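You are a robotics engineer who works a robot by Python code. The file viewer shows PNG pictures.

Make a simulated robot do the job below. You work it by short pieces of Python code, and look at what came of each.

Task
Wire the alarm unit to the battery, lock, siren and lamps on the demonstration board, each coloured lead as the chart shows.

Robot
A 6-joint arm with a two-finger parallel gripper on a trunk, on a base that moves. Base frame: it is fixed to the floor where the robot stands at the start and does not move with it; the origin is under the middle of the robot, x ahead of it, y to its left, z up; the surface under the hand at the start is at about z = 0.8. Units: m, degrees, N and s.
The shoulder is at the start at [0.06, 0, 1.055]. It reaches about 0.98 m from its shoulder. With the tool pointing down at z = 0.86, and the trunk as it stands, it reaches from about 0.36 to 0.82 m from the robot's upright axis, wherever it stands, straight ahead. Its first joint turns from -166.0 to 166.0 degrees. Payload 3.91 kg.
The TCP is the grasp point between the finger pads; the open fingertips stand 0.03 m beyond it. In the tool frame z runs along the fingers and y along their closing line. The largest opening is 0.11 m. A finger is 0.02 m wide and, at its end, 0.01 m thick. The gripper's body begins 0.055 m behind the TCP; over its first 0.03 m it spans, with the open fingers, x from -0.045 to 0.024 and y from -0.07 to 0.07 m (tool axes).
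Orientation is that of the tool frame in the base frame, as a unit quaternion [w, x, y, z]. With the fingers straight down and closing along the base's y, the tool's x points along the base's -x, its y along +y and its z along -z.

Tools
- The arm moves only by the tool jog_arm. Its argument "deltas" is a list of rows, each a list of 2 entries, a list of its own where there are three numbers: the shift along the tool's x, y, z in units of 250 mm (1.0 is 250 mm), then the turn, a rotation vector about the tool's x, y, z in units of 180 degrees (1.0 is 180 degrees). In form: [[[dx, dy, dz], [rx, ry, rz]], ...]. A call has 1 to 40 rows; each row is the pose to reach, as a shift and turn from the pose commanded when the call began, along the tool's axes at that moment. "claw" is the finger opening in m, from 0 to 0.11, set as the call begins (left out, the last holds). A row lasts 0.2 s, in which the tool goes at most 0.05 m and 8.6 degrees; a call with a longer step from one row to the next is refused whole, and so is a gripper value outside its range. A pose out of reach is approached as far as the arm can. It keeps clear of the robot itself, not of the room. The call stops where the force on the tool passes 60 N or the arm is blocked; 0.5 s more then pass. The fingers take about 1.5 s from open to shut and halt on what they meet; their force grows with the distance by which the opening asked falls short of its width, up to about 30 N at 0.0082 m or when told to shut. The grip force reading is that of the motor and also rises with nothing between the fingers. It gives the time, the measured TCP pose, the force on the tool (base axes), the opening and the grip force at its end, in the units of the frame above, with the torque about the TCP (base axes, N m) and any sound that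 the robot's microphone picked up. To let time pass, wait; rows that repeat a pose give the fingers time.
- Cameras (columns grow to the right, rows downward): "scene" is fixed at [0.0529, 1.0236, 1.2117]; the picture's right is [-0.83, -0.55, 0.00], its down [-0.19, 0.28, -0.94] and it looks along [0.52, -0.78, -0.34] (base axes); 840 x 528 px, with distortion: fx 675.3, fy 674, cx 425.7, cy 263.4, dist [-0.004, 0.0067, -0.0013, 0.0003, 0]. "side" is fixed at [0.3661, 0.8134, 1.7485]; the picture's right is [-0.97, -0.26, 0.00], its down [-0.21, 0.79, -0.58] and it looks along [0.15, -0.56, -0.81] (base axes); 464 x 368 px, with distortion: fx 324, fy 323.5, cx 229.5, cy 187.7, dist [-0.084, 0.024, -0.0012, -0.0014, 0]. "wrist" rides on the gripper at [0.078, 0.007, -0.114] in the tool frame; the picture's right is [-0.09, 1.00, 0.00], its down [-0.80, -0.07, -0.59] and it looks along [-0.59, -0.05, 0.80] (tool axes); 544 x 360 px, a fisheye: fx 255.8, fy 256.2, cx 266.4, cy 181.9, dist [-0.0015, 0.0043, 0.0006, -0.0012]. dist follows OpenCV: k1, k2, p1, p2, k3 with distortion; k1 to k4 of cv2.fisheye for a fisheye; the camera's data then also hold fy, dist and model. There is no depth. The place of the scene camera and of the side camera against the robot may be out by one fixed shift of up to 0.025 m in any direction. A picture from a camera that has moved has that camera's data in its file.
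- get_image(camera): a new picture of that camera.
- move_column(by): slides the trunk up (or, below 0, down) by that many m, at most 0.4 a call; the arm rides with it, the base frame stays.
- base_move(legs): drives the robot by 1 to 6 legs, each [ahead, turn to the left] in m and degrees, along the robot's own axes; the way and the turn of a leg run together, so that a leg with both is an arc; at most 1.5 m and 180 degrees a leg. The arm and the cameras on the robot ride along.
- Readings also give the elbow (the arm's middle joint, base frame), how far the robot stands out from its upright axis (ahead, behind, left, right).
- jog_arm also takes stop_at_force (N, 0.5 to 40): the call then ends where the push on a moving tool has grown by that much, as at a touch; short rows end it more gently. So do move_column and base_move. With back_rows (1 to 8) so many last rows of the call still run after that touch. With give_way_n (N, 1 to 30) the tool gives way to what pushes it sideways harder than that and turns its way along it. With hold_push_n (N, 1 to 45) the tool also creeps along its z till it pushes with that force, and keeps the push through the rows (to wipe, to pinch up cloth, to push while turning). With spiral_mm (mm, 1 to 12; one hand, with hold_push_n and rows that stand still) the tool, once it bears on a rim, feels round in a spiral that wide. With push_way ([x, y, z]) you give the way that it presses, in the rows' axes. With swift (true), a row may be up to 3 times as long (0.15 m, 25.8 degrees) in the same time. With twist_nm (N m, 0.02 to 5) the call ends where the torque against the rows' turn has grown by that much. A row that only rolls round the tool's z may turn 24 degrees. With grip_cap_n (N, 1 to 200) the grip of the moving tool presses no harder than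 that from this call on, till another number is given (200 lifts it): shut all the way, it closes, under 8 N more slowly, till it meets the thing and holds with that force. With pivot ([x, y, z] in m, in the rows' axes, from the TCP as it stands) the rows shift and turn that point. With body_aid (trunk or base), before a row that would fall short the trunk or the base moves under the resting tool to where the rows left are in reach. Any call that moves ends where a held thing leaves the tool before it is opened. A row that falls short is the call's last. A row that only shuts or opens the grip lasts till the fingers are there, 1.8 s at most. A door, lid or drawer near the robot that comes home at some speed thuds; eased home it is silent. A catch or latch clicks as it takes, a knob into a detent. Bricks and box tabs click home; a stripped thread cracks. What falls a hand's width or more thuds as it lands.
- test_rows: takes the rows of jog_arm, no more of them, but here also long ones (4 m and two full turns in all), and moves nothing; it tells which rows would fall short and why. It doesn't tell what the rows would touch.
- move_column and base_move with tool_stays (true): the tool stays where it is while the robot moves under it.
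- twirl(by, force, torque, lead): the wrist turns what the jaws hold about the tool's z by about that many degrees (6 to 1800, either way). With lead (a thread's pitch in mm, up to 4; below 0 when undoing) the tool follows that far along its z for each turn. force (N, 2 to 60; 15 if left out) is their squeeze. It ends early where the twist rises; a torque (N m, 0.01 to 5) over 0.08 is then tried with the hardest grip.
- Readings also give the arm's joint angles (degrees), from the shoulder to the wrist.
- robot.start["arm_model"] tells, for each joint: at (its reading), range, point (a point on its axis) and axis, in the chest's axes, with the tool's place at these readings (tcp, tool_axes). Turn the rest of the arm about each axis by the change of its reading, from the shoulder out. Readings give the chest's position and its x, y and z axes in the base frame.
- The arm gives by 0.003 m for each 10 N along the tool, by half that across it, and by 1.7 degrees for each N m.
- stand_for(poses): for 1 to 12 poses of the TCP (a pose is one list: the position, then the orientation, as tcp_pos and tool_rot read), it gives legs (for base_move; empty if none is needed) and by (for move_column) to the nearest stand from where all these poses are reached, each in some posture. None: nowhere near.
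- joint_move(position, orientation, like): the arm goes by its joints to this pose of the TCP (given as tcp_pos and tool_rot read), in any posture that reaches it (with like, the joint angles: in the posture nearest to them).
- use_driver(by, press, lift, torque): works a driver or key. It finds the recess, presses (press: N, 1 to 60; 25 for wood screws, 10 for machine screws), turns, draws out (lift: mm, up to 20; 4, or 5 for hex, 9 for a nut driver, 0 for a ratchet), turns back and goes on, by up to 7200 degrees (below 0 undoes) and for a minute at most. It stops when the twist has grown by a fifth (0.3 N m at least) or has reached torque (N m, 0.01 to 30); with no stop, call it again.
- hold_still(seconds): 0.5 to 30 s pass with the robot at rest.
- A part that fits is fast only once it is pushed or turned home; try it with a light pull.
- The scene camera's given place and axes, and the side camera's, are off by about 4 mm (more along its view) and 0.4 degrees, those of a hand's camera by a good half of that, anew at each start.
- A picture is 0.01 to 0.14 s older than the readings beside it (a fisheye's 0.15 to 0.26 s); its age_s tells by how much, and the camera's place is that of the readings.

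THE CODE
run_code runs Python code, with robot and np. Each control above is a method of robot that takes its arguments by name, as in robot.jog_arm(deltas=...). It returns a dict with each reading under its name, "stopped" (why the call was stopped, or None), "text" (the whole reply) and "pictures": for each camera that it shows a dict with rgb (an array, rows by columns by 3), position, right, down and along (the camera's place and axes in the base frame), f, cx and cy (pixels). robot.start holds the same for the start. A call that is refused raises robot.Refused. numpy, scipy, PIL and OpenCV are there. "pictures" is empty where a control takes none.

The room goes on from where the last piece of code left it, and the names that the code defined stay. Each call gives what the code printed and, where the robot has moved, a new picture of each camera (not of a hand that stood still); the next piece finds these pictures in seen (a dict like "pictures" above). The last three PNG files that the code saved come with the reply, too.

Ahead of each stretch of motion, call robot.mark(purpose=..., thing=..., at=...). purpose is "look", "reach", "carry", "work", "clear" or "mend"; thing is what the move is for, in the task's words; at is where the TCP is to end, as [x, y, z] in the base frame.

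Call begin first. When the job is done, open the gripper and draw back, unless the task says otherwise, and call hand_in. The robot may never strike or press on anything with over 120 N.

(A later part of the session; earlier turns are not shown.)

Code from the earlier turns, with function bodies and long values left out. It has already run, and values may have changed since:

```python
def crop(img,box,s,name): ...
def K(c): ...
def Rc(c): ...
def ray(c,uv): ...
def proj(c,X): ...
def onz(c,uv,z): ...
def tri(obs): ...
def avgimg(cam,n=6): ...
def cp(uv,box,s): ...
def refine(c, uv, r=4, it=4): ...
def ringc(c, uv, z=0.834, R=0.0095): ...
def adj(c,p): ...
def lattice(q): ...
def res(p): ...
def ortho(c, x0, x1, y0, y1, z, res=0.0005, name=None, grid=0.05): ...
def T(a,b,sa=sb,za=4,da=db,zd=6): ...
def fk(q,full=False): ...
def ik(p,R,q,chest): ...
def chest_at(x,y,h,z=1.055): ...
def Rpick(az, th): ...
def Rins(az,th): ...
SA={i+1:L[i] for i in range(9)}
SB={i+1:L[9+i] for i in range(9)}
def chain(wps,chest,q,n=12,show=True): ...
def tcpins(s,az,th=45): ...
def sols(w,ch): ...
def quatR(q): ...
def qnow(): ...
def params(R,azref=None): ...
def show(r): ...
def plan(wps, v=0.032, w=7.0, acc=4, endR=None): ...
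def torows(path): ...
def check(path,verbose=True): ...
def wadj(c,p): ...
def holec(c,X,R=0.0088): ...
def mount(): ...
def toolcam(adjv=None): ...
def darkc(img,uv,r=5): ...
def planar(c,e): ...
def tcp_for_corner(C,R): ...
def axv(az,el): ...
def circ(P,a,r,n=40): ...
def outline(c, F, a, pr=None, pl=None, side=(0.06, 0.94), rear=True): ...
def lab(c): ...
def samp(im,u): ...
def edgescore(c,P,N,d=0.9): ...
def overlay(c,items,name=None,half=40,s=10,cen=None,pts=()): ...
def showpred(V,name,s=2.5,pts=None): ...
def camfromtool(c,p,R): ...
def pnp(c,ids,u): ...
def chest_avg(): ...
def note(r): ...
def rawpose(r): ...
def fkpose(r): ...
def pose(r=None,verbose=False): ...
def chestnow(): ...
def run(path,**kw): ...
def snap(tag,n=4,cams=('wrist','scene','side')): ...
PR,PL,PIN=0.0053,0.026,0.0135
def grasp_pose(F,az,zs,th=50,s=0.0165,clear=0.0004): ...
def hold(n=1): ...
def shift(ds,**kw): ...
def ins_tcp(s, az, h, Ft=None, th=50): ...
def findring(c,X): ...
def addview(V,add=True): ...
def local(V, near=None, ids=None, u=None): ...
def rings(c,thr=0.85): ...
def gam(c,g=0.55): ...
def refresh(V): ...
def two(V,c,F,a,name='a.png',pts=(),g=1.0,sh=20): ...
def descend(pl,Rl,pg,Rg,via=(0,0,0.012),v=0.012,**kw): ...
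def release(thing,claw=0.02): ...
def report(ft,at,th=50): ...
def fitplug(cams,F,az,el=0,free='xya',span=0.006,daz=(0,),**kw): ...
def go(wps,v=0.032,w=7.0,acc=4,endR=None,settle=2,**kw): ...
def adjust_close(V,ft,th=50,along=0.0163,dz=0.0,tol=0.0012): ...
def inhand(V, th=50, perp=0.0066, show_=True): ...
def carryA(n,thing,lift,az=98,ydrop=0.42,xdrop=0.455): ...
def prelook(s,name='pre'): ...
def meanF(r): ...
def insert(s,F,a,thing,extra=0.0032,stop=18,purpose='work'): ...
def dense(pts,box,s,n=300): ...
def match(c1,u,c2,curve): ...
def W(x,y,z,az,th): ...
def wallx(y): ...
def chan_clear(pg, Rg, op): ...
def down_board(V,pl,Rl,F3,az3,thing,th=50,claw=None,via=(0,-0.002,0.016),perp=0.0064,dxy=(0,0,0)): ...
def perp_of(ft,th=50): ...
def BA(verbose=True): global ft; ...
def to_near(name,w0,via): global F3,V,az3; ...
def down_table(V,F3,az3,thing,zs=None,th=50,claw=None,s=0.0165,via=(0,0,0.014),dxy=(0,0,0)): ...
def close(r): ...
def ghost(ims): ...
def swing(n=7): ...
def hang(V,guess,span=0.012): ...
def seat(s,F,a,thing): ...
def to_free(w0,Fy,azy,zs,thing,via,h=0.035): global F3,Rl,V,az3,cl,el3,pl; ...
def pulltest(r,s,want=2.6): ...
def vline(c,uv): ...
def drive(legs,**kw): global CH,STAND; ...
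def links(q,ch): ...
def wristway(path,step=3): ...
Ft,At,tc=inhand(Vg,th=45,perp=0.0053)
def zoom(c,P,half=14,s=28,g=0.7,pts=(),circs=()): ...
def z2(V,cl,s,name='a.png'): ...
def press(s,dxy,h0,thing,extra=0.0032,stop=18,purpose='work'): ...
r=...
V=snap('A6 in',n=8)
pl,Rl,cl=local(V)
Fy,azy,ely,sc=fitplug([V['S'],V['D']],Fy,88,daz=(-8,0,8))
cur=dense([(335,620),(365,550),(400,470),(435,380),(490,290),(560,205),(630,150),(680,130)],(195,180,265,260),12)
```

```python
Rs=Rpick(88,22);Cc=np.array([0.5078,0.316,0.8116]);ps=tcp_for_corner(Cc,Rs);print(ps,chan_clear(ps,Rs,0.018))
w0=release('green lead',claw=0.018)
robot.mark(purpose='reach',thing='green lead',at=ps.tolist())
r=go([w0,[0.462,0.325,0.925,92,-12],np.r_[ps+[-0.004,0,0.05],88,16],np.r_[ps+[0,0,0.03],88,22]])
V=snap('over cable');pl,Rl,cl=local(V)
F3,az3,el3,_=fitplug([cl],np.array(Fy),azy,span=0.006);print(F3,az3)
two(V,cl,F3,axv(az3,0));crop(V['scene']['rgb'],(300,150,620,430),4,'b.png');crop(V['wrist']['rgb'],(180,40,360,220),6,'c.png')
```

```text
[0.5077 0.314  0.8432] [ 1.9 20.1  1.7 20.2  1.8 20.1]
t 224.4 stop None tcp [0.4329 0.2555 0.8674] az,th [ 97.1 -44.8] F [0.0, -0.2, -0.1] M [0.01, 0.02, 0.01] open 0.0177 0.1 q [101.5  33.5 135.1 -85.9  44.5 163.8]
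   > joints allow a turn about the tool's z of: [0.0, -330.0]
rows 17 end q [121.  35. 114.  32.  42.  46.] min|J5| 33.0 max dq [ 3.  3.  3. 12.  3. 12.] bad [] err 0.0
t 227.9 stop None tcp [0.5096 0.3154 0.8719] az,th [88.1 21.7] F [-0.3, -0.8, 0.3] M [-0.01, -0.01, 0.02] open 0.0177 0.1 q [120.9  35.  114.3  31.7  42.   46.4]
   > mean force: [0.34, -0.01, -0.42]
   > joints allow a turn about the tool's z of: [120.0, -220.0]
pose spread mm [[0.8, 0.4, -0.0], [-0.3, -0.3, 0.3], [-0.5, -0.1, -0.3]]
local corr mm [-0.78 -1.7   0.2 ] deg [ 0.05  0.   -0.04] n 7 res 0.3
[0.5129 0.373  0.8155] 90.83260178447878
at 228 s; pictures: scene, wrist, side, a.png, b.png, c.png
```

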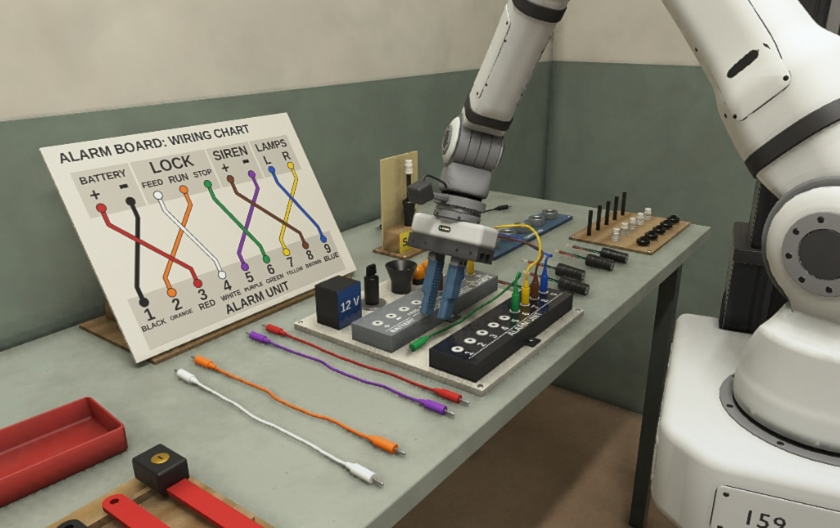

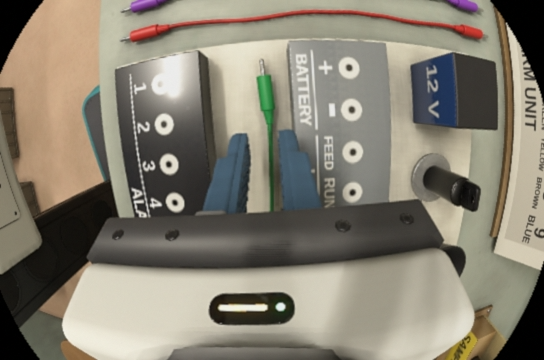

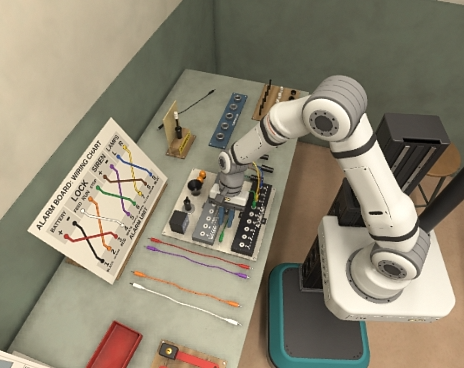

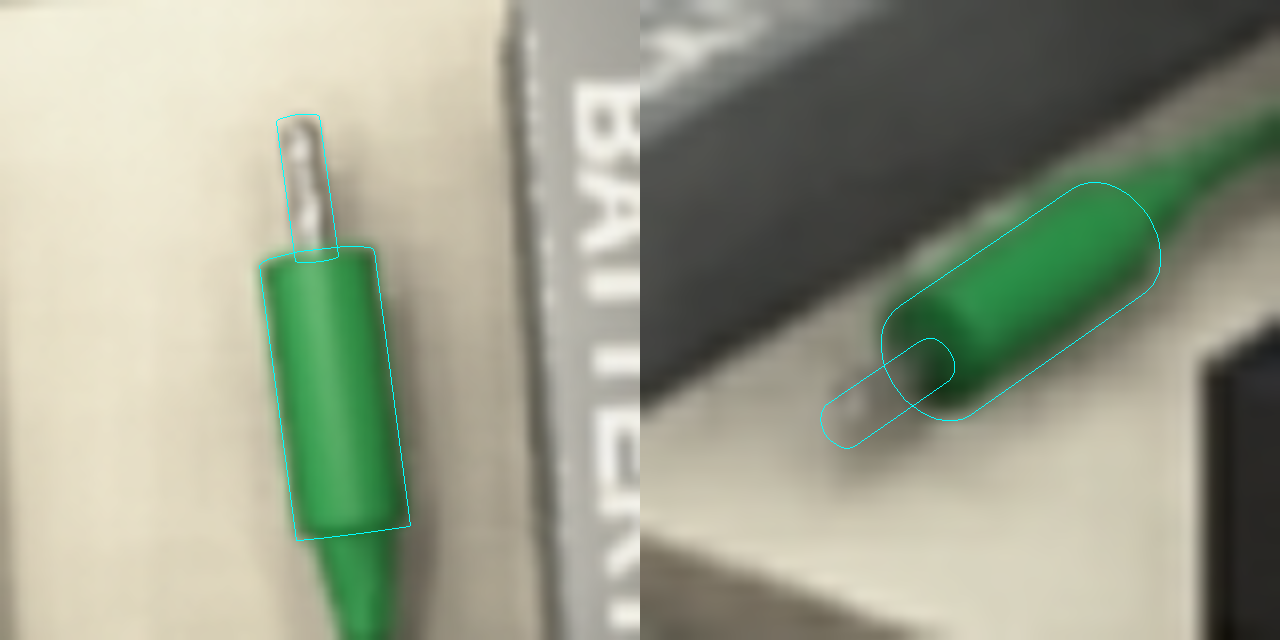

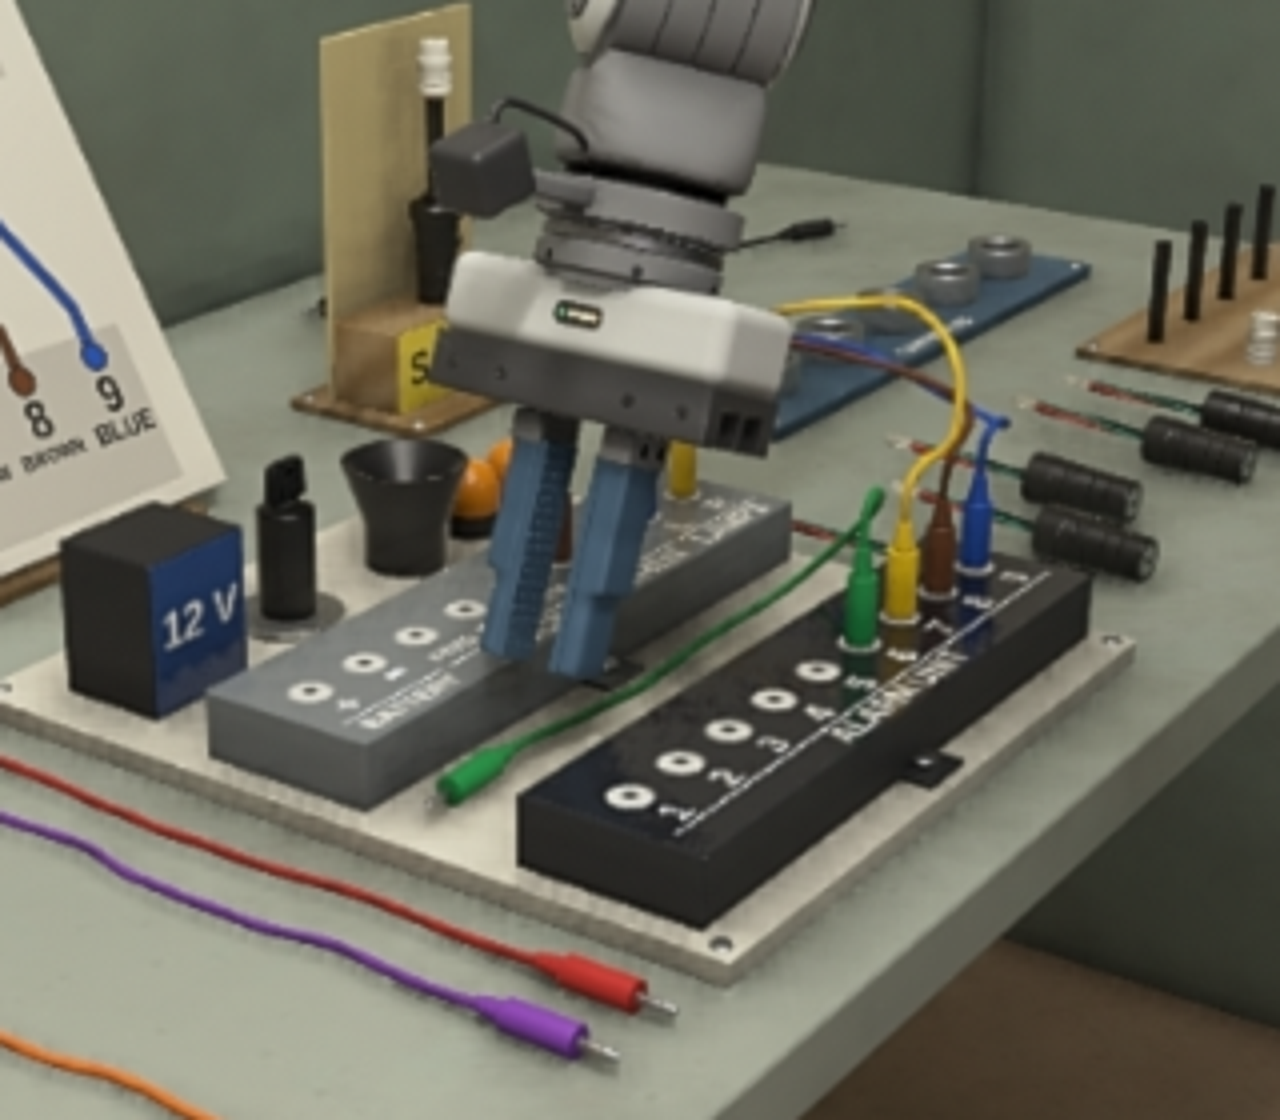

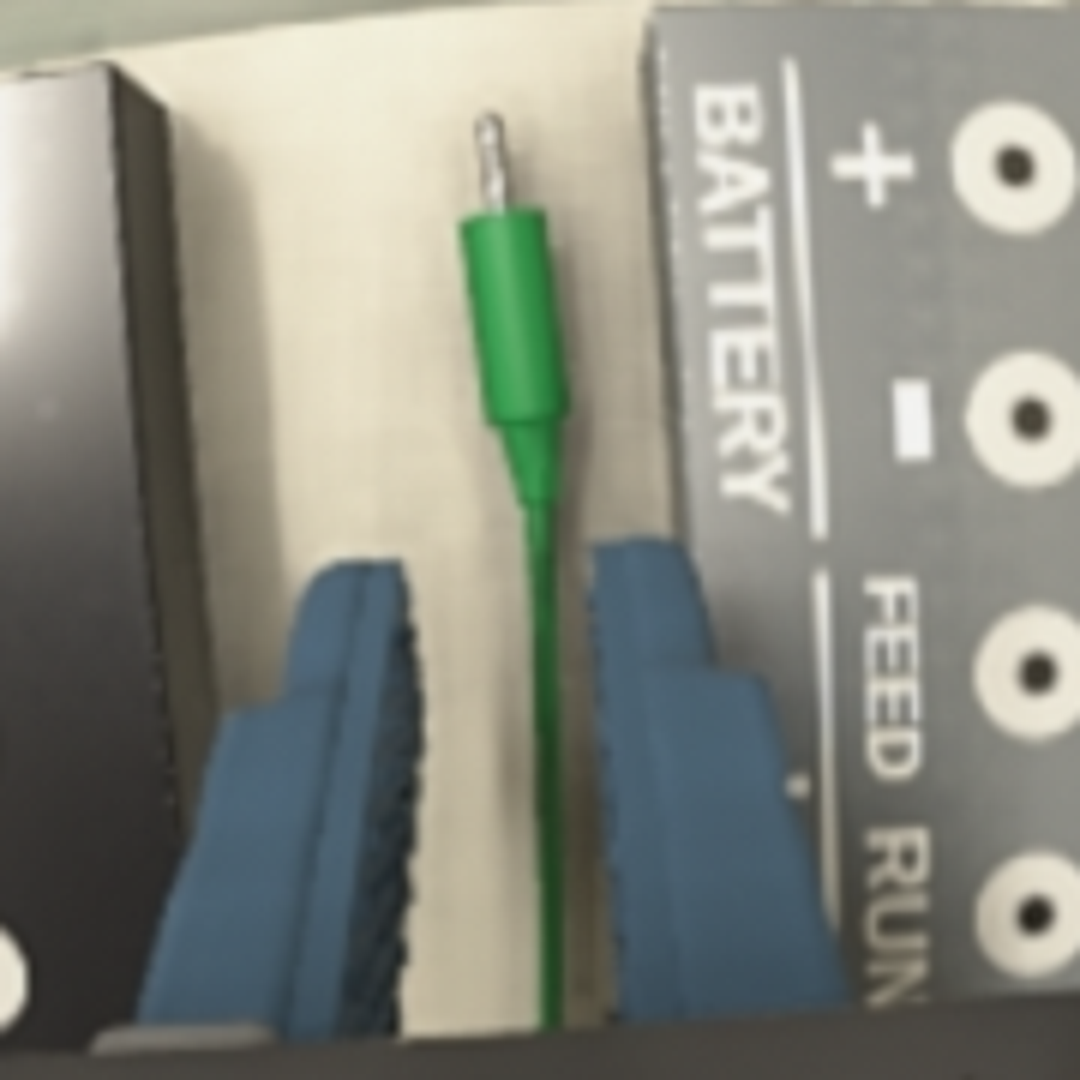

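```python
p,R=pose();off=p-pl
Cc=np.array([0.5072,0.321,0.8118]);ps=tcp_for_corner(Cc,Rs)+off
path=plan([np.r_[ps+[0,-0.002,0.018],88,22],np.r_[ps,88,22]],v=0.012,acc=2);path+=[path[-1]]
assert check(path,False);r=run(path,stop_at_force=10)
assert r['stopped'] is None
robot.mark(purpose='mend',thing='green lead',at=(ps+[-0.0095,0,0.001]).tolist())
r=shift([[0,0,0]],claw=0.0025)
r=shift([[-0.003,0,0.001],[-0.007,0,0.0015],[-0.0095,0,0.0005],[-0.0095,0,0.0005],[-0.0095,0,0.0005]])
V=snap('cable moved');pl,Rl,cl=local(V)
F3,az3,el3,_=fitplug([cl],np.array([0.5,0.373,0.8155]),90,span=0.01,daz=(-10,0,10));print(F3,az3)
two(V,cl,F3,axv(az3,0));crop(V['wrist']['rgb'],(180,40,360,220),6,'c.png')
```

```text
t 229.9 stop None tcp [0.5056 0.3194 0.8447] az,th [88.1 22.3] F [0.0, 0.0, 1.0] M [0.0, 0.01, -0.02] open 0.0177 0.0 q [120.7  38.  115.1  35.   39.3  42.7]
   > joints allow a turn about the tool's z of: [130.0, -210.0]
t 230.9 stop None tcp [0.5059 0.3188 0.845 ] az,th [88.1 22.3] F [-0.6, -0.2, 0.3] M [-0.03, -0.03, -0.03] open 0.0032 3.1 q [120.8  38.  115.   34.9  39.3  42.7]
   > mean force: [0.15, 0.11, -0.27]
   > joints allow a turn about the tool's z of: [130.0, -210.0]
t 232.0 stop None tcp [0.4966 0.3187 0.8448] az,th [88.1 22.3] F [0.3, -1.1, 0.3] M [-0.01, 0.01, -0.02] open 0.0032 3.9 q [121.1  37.3 116.7  35.5  38.6  41.6]
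   > mean force: [0.03, 0.1, 0.13]
   > joints allow a turn about the tool's z of: [130.0, -210.0]
pose spread mm [[0.0, 0.4, -0.9], [0.1, 1.5, 0.6], [-0.1, -1.8, 0.3]]
local corr mm [-0.37  0.12 -0.39] deg [ 0.02  0.   -0.  ] n 5 res 0.06
[0.4981 0.3735 0.8155] 88.27051659975413
at 232 s; pictures: scene, wrist, side, a.png, c.png
```

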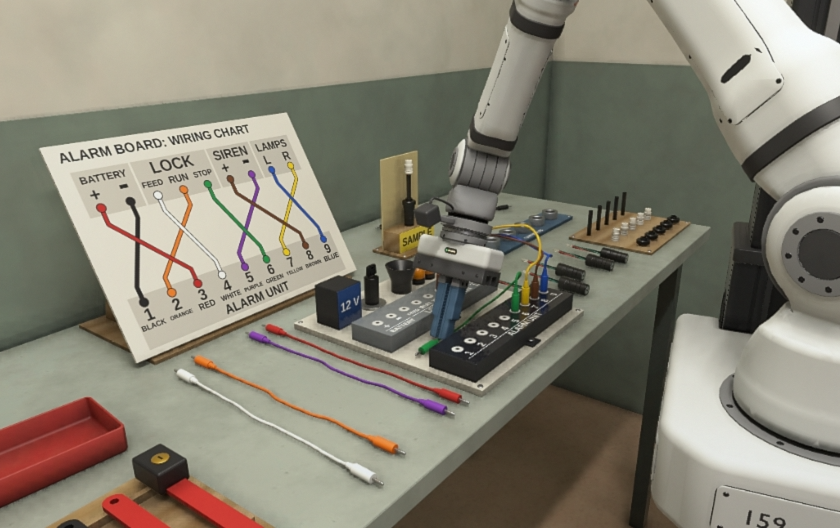

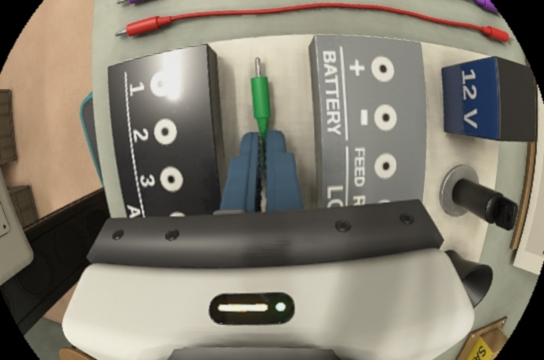

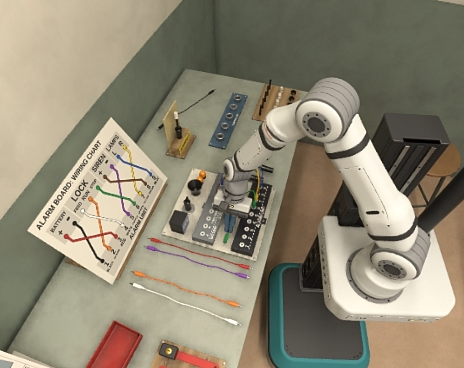

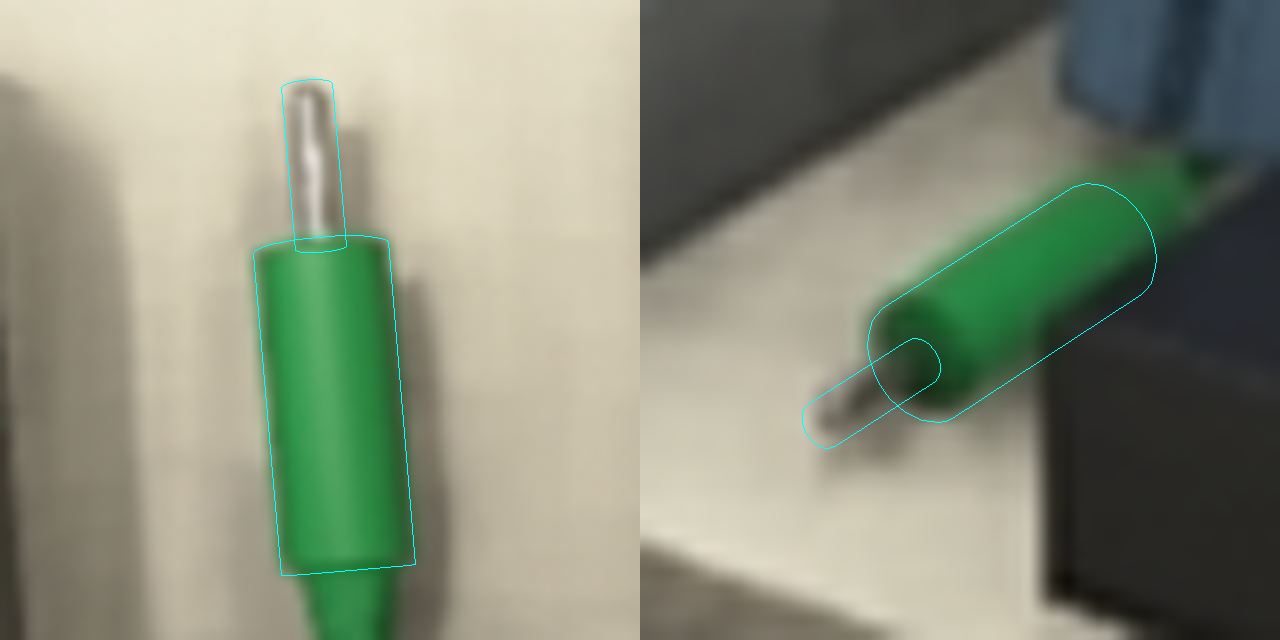

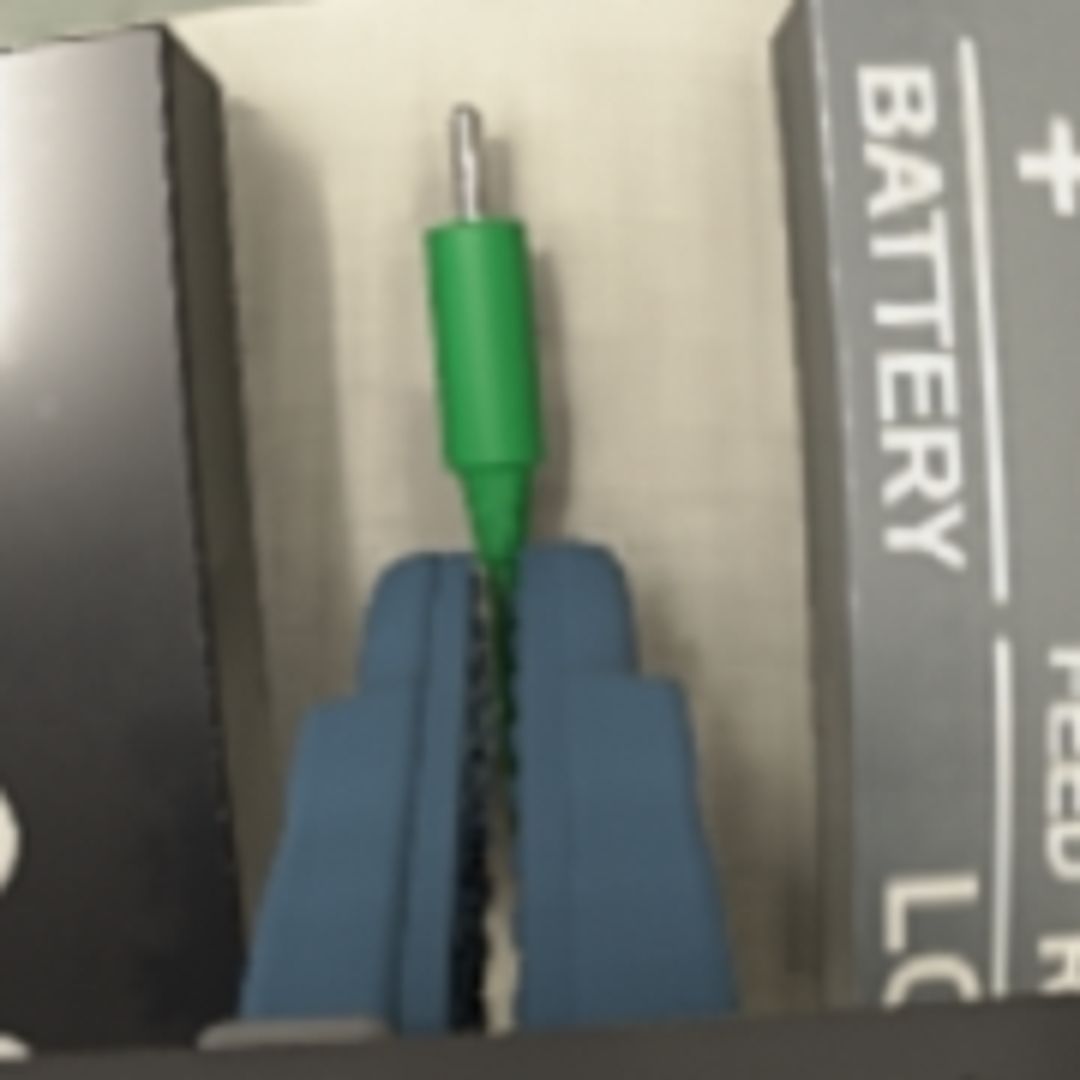

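```python
r=shift([[0,0,0]]*2,claw=0.018)
V=snap('cable freed',cams=('wrist','scene'));pl,Rl,cl=local(V)
F3,az3,el3,_=fitplug([cl],F3,az3,span=0.006,daz=(-6,0,6));print(F3,az3)
two(V,cl,F3,axv(az3,0))
p,R=pose();off=p-pl;C0=pl+Rl@[-0.01,0,0.03];print(C0)
tail=F3-axv(az3,0)*0.026;print('tail',tail)
if abs(tail[0]-C0[0]-0.001)<0.003:
    pg,Rg=grasp_pose(F3,az3,F3[2]-0.005,clear=0.0,s=0.0163);C1=pg+Rg@[-0.01,0,0.03]
    print(chan_clear(pg,Rg,0.018))
    wps=[]
    for k in (0.25,0.5,0.75,1.0):
        C=C0+(C1-C0)*k+[0,0,0.002*np.sin(np.pi*k)];th=22+28*k;az=88+(az3-88)*k
        wps.append(np.r_[tcp_for_corner(C,Rpick(az,th))+off,az,th])
    robot.mark(purpose='reach',thing='green lead',at=pg.tolist())
    r=go(wps,v=0.012,w=5,acc=2)
    V=snap('at plug',cams=('wrist','scene'));pl,Rl,cl=local(V)
    F4,az4,_,_=fitplug([cl],F3,az3,span=0.004);ft=Rl.T@(F4-pl);at=Rl.T@axv(az4,0);report(ft,at,50)
    two(V,cl,F4,axv(az4,0),name='c.png')
```

```text
t 233.0 stop None tcp [0.4965 0.3187 0.8444] az,th [88.1 22.4] F [0.4, -0.9, -0.2] M [-0.03, 0.02, -0.01] open 0.0184 0.1 q [121.1  37.4 116.7  35.5  38.6  41.6]
   > mean force: [0.07, 0.31, -0.21]
   > joints allow a turn about the tool's z of: [130.0, -210.0]
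pose spread mm [[0.1, 0.3, -0.7], [-0.2, 1.7, 0.2], [0.1, -2.0, 0.5]]
local corr mm [-0.06 -0.04 -0.14] deg [ 0.02 -0.01 -0.  ] n 5 res 0.06
[0.4981 0.3736 0.8155] 91.94649389168882
[0.4966 0.3208 0.8127]
tail [0.499  0.3476 0.8155]
[13.7  8.4 12.7  9.4  6.   6.1  5.3  6.8 12.6  9.4]
rows 10 end q [127.  48. 109.  50.  63.  23.] min|J5| 39.0 max dq [1. 2. 1. 3. 4. 4.] bad [] err 0.0
t 235.2 stop None tcp [0.4998 0.3411 0.8384] az,th [91.5 49.8] F [0.7, -0.5, -0.3] M [0.03, 0.0, -0.02] open 0.0184 0.1 q [126.7  47.8 109.2  49.8  62.8  23.4]
   > mean force: [0.24, 0.08, -0.33]
   > joints allow a turn about the tool's z of: [150.0, -190.0]
pose spread mm [[-0.5, 0.8, -0.5], [0.3, 1.7, 0.0], [0.2, -2.5, 0.5]]
local corr mm [-0.08  0.61 -0.22] deg [-0.01  0.01  0.01] n 2 res 0.08
in tool [ 0.0035 -0.001   0.0393] [ 0.6449 -0.0104  0.7642] along 15.8 perp 4.4
at 235 s; pictures: scene, wrist, side, a.png, c.png
```

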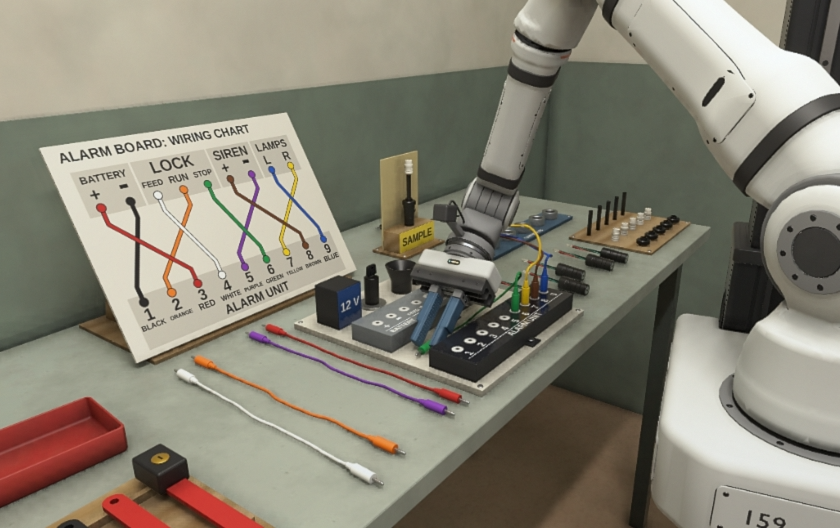

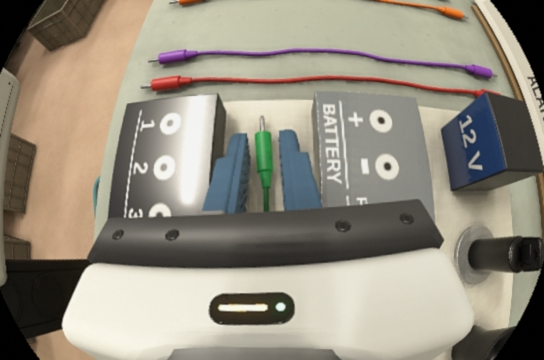

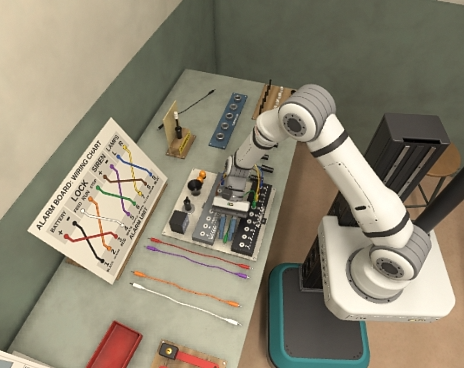

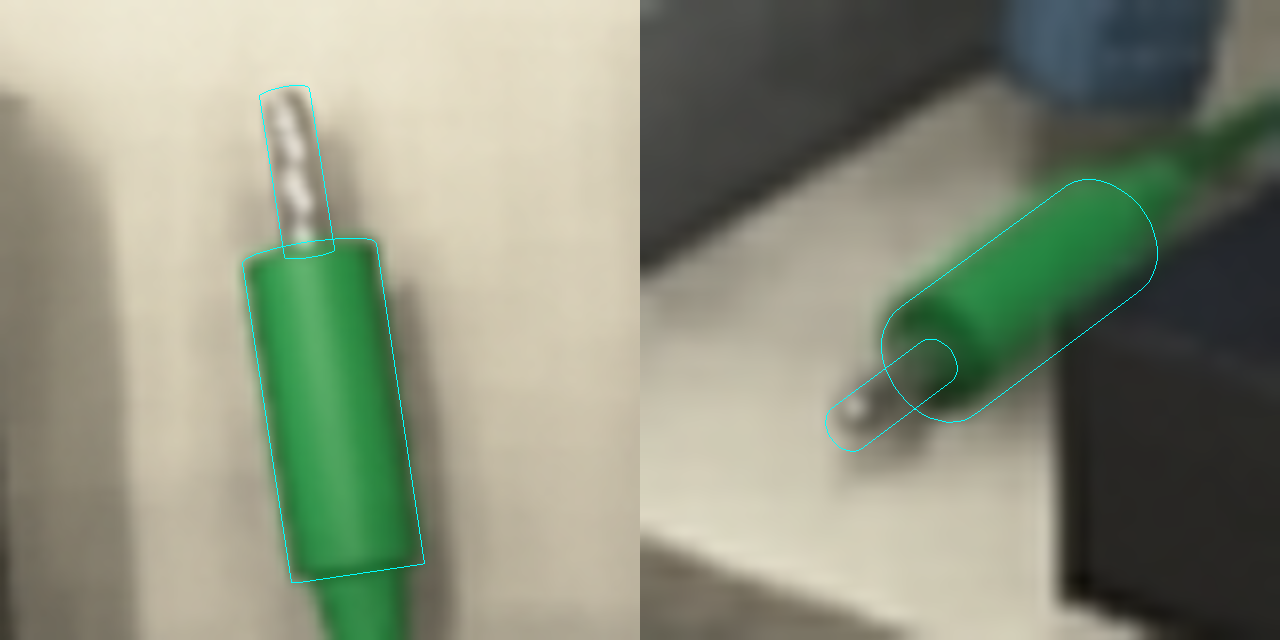

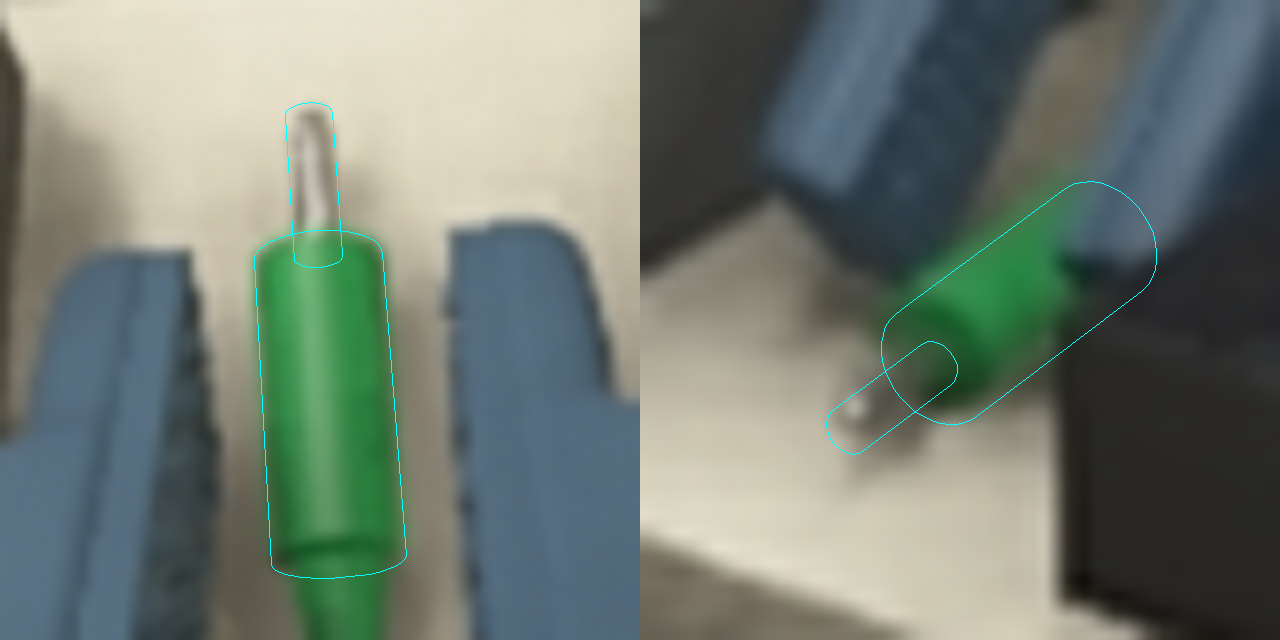

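```python
r=shift([[-0.0005,-0.0003,-0.001]]*3,claw=0.0);assert 0.0085<r['opening']<0.011
Vg=snap('grip',cams=('wrist','scene'))
Ft,At,tc=inhand(Vg,perp=0.0053)
overlay(tc,[(Ft,At)],'c.png')
p,R=pose()
pre=ins_tcp(SB[5],80,0.009);print(pre)
robot.mark(purpose='carry',thing='green lead',at=pre[:3].tolist())
r=go([np.r_[p+[0,-0.004,0.04],90,48],[0.53,0.31,0.945,84,5],pre+[-0.003,0.008,0.025,0,6],pre])
V,F,a=prelook(SB[5])
```

```text
t 235.8 stop None tcp [0.4992 0.3408 0.8376] az,th [91.5 49.9] F [1.9, -0.4, 1.8] M [0.03, -0.06, -0.03] open 0.0096 30.0 q [126.8  47.9 109.2  49.8  62.8  23.2]
   > mean force: [1.3, 0.14, 1.4]
   > joints allow a turn about the tool's z of: [150.0, -190.0]
pose spread mm [[-0.9, 0.3, -0.6], [0.5, 1.4, 0.0], [0.4, -1.7, 0.6]]
in tool [ 0.0049 -0.0004  0.0395] [0.6428 0.     0.766 ] along 16.8 perp 5.3
[  0.5703   0.2769   0.8924  80.     -40.    ]
rows 21 end q [101.  42. 103. -49.  56. 137.] min|J5| 43.0 max dq [ 2.  5.  1.  9.  4. 10.] bad [] err 0.0
t 240.1 stop None tcp [0.5702 0.2778 0.8918] az,th [ 80.2 -40. ] F [0.5, -0.5, -0.4] M [0.02, -0.02, 0.05] open 0.0096 29.8 q [100.5  41.8 102.8 -49.5  56.2 136.7]
   > mean force: [-0.04, -0.17, -0.31]
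   > joints allow a turn about the tool's z of: [30.0, -310.0]
pose spread mm [[-0.0, 0.6, -1.3], [-0.2, 1.0, 0.2], [0.2, -1.6, 1.2]]
local corr mm [-0.17  0.36  0.65] deg [0.04 0.05 0.02] n 7 res 0.13
socket-tip mm [ 0.2 -1.3 -9. ] [ 0.0001  0.0012 -1.    ]
at 240 s; pictures: scene, wrist, side, c.png, a.png, b.png
```

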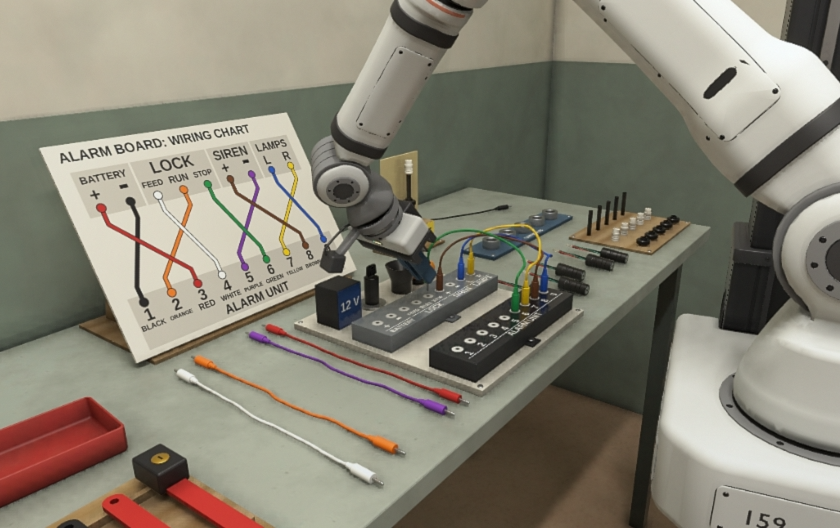

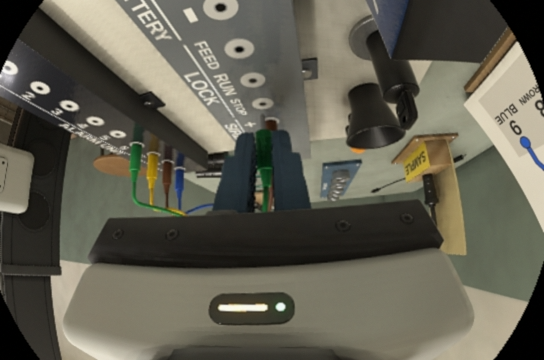

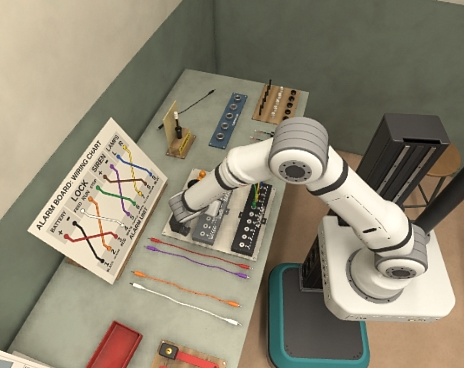

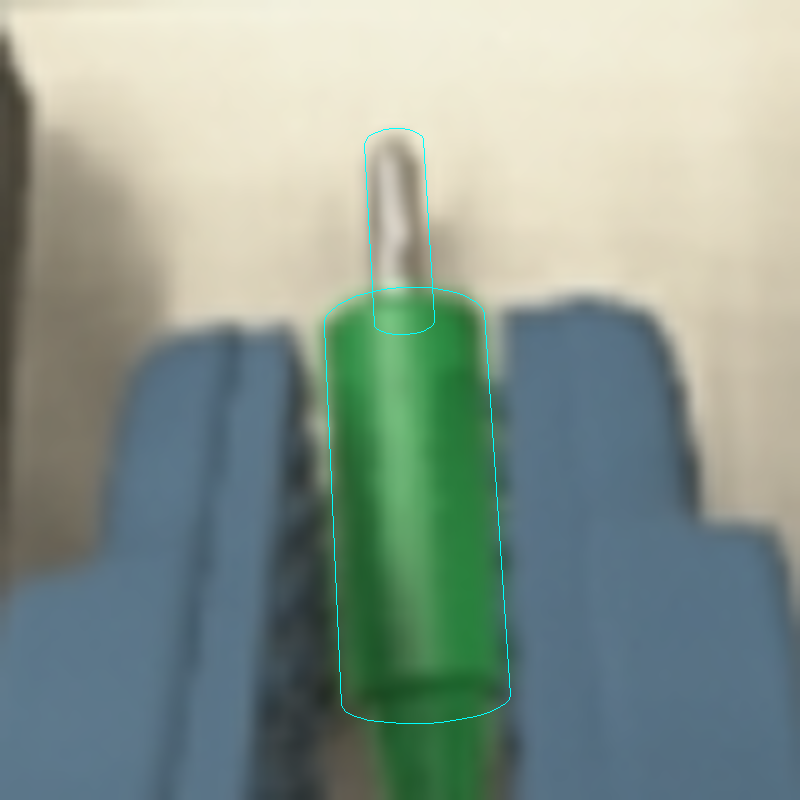

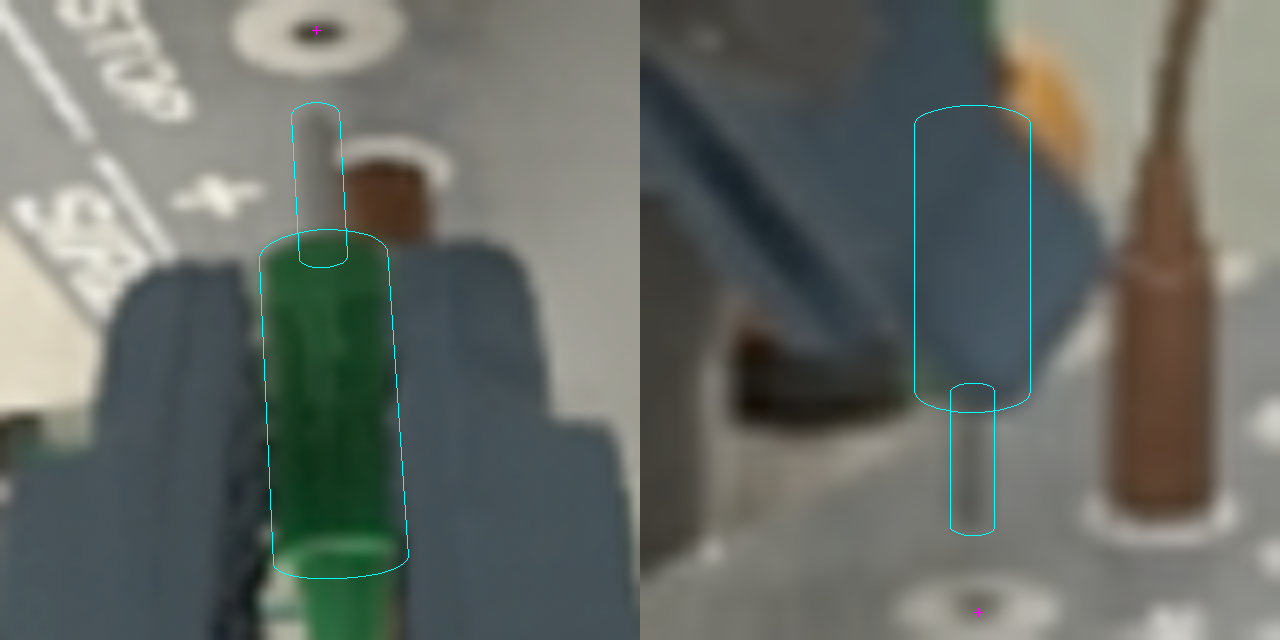

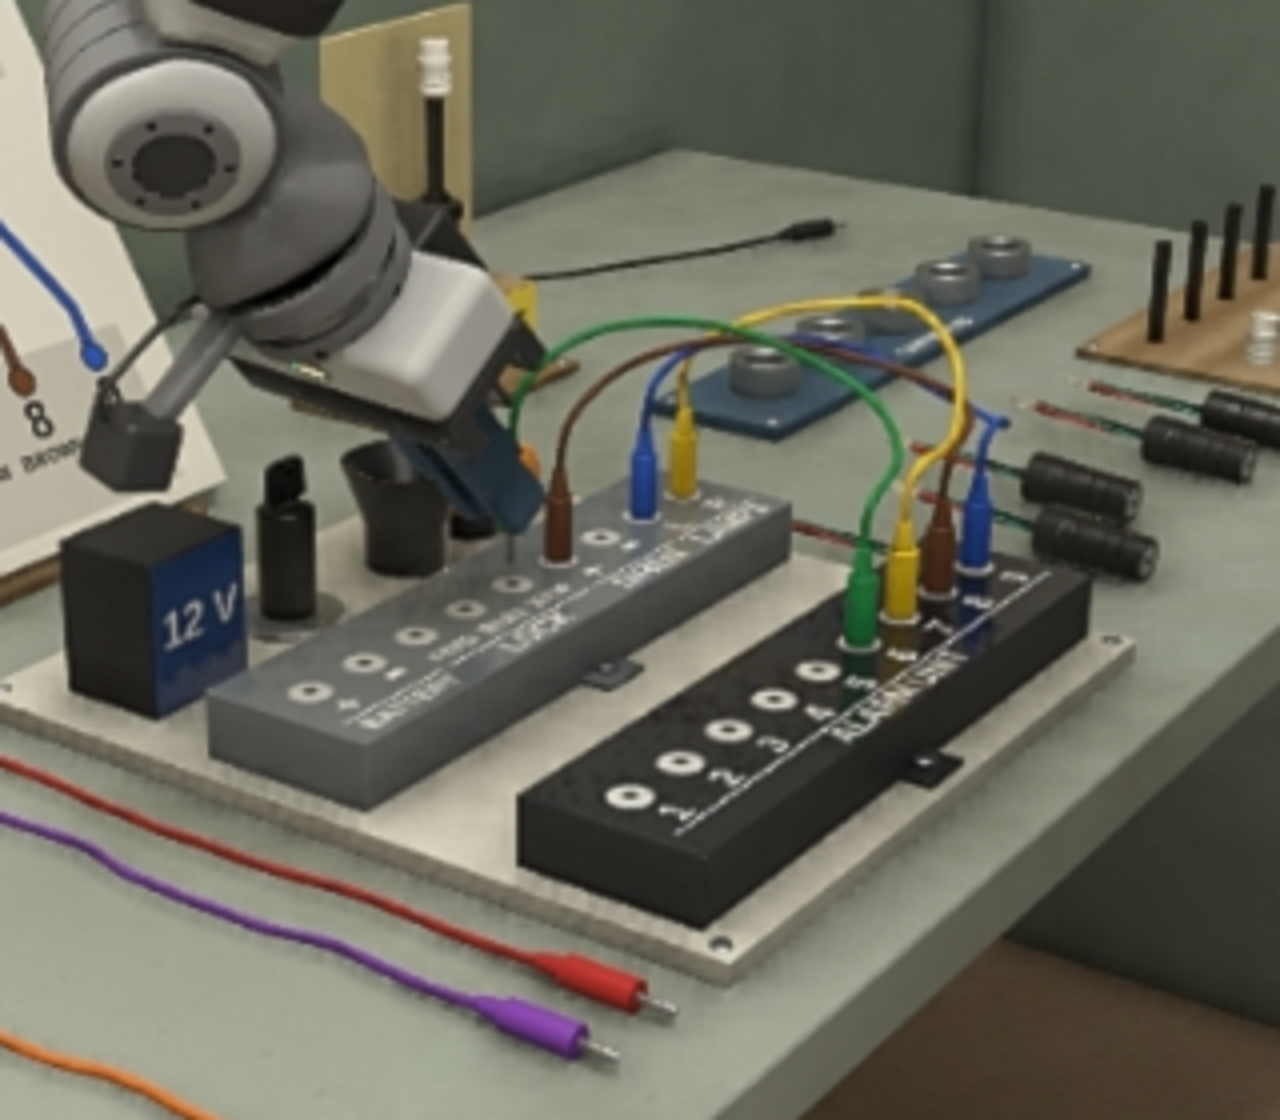

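```python
seat(SB[5],F+[0,0.0003,0],a,'green lead')
```

```text
t 242.5 stop None tcp [0.5706 0.2765 0.8685] az,th [ 80.2 -40.3] F [0.2, 2.2, 8.3] M [-0.05, 0.01, -0.01] open 0.0096 30.5 q [100.6  44.5 102.5 -51.1  54.8 139.1]
   > mean force: [-0.3, 3.2, 8.25]
   > joints allow a turn about the tool's z of: [30.0, -310.0]
   > heard: snap
pose spread mm [[-0.4, 0.3, -0.3], [0.1, 0.6, -0.1], [0.3, -0.9, 0.4]]
local corr mm [-0.54 -0.27  0.76] deg [0.01 0.   0.02] n 5 res 0.06
face-socket mm [-0.2 -0.8 -0.5]
t 243.6 stop None tcp [0.5707 0.2763 0.8692] az,th [ 80.2 -39.9] F [-0.4, 2.3, -1.1] M [0.12, 0.02, -0.02] open 0.0096 29.1 q [100.7  44.3 102.5 -50.7  54.7 138.6]
   > mean force: [-1.14, 2.62, -2.34]
   > joints allow a turn about the tool's z of: [30.0, -310.0]
pose spread mm [[-0.4, 0.2, -0.8], [-0.1, 0.8, 0.3], [0.5, -1.0, 0.5]]
local corr mm [-0.51 -0.28  0.27] deg [ 0.03 -0.04  0.01] n 6 res 0.06
face-socket mm [-0.1 -0.9 -0.4]
at 244 s; pictures: scene, wrist, side, a.png
```

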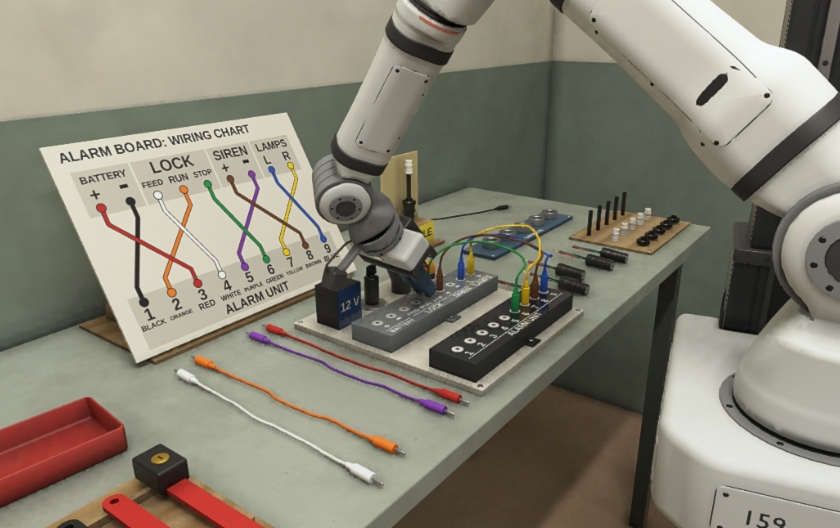

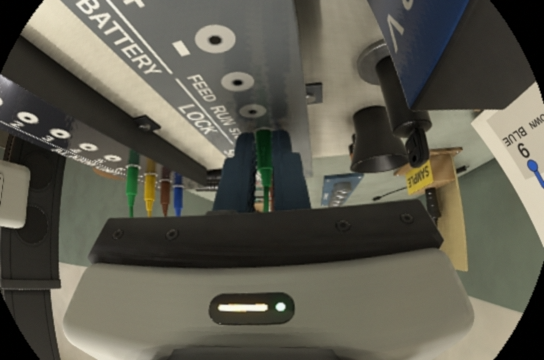

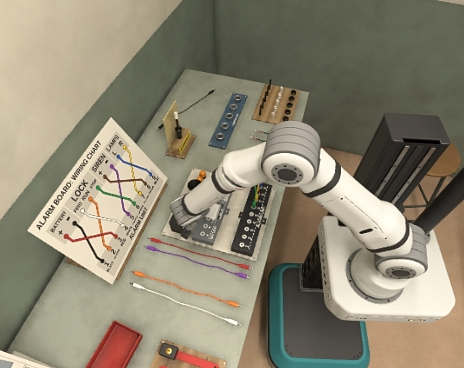

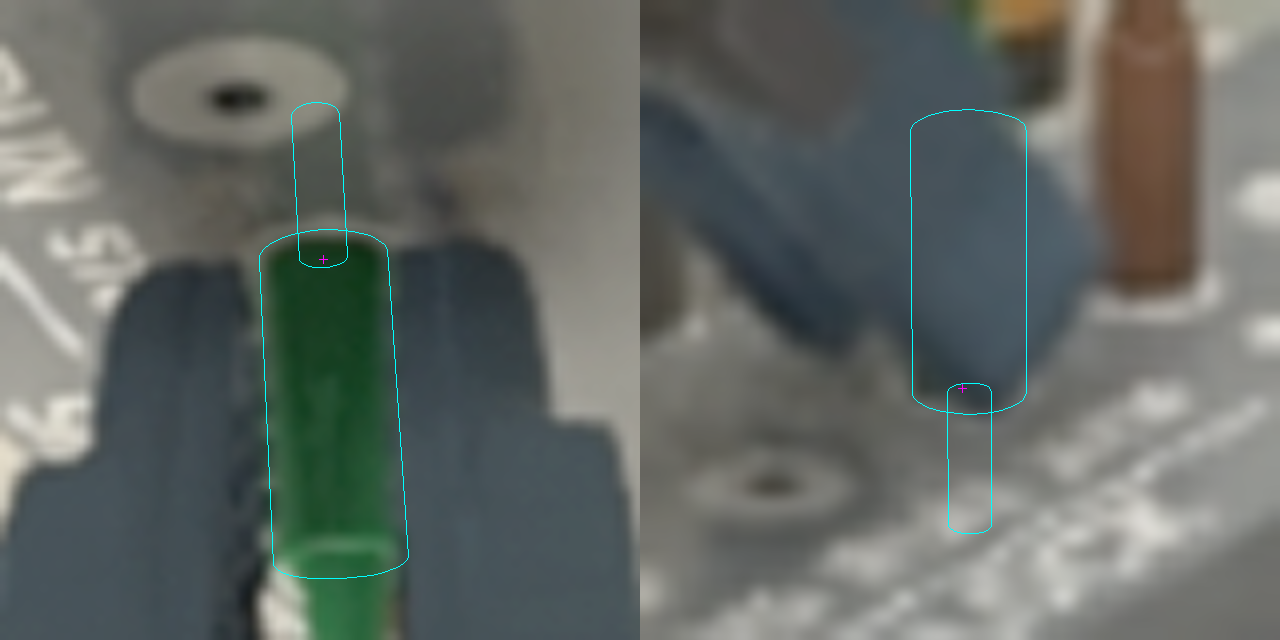

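```python
w0=release('green lead',claw=0.018)
to_near('purple',w0,[[0.54,0.39,0.955,120,0],[0.47,0.445,0.91,168,42]])
```

```text
t 244.3 stop None tcp [0.5707 0.2752 0.8692] az,th [ 80.2 -40.3] F [-0.2, -0.1, 0.7] M [-0.01, 0.04, 0.01] open 0.0178 0.1 q [100.7  44.4 102.5 -51.2  54.7 139.2]
   > joints allow a turn about the tool's z of: [30.0, -310.0]
rows 27 end q [96. 49. 99.  6. 82.  4.] min|J5| 41.0 max dq [ 2.  3.  2.  7.  4. 11.] bad [] err 0.0
t 250.0 stop None tcp [0.4479 0.4622 0.8636] az,th [177.3  50.3] F [-0.1, 0.5, 0.1] M [0.0, -0.03, 0.01] open 0.0178 0.0 q [95.7 49.2 98.8  6.5 82.1  4.3]
   > mean force: [0.1, -0.07, -0.37]
   > joints allow a turn about the tool's z of: [160.0, -170.0]
pose spread mm [[-0.2, 0.9, -0.6], [0.1, 1.0, 0.4], [0.0, -1.9, 0.2]]
[0.4048 0.4627 0.8053] 177.28654019837964
at 250 s; pictures: scene, wrist, side, a.png, b.png
```

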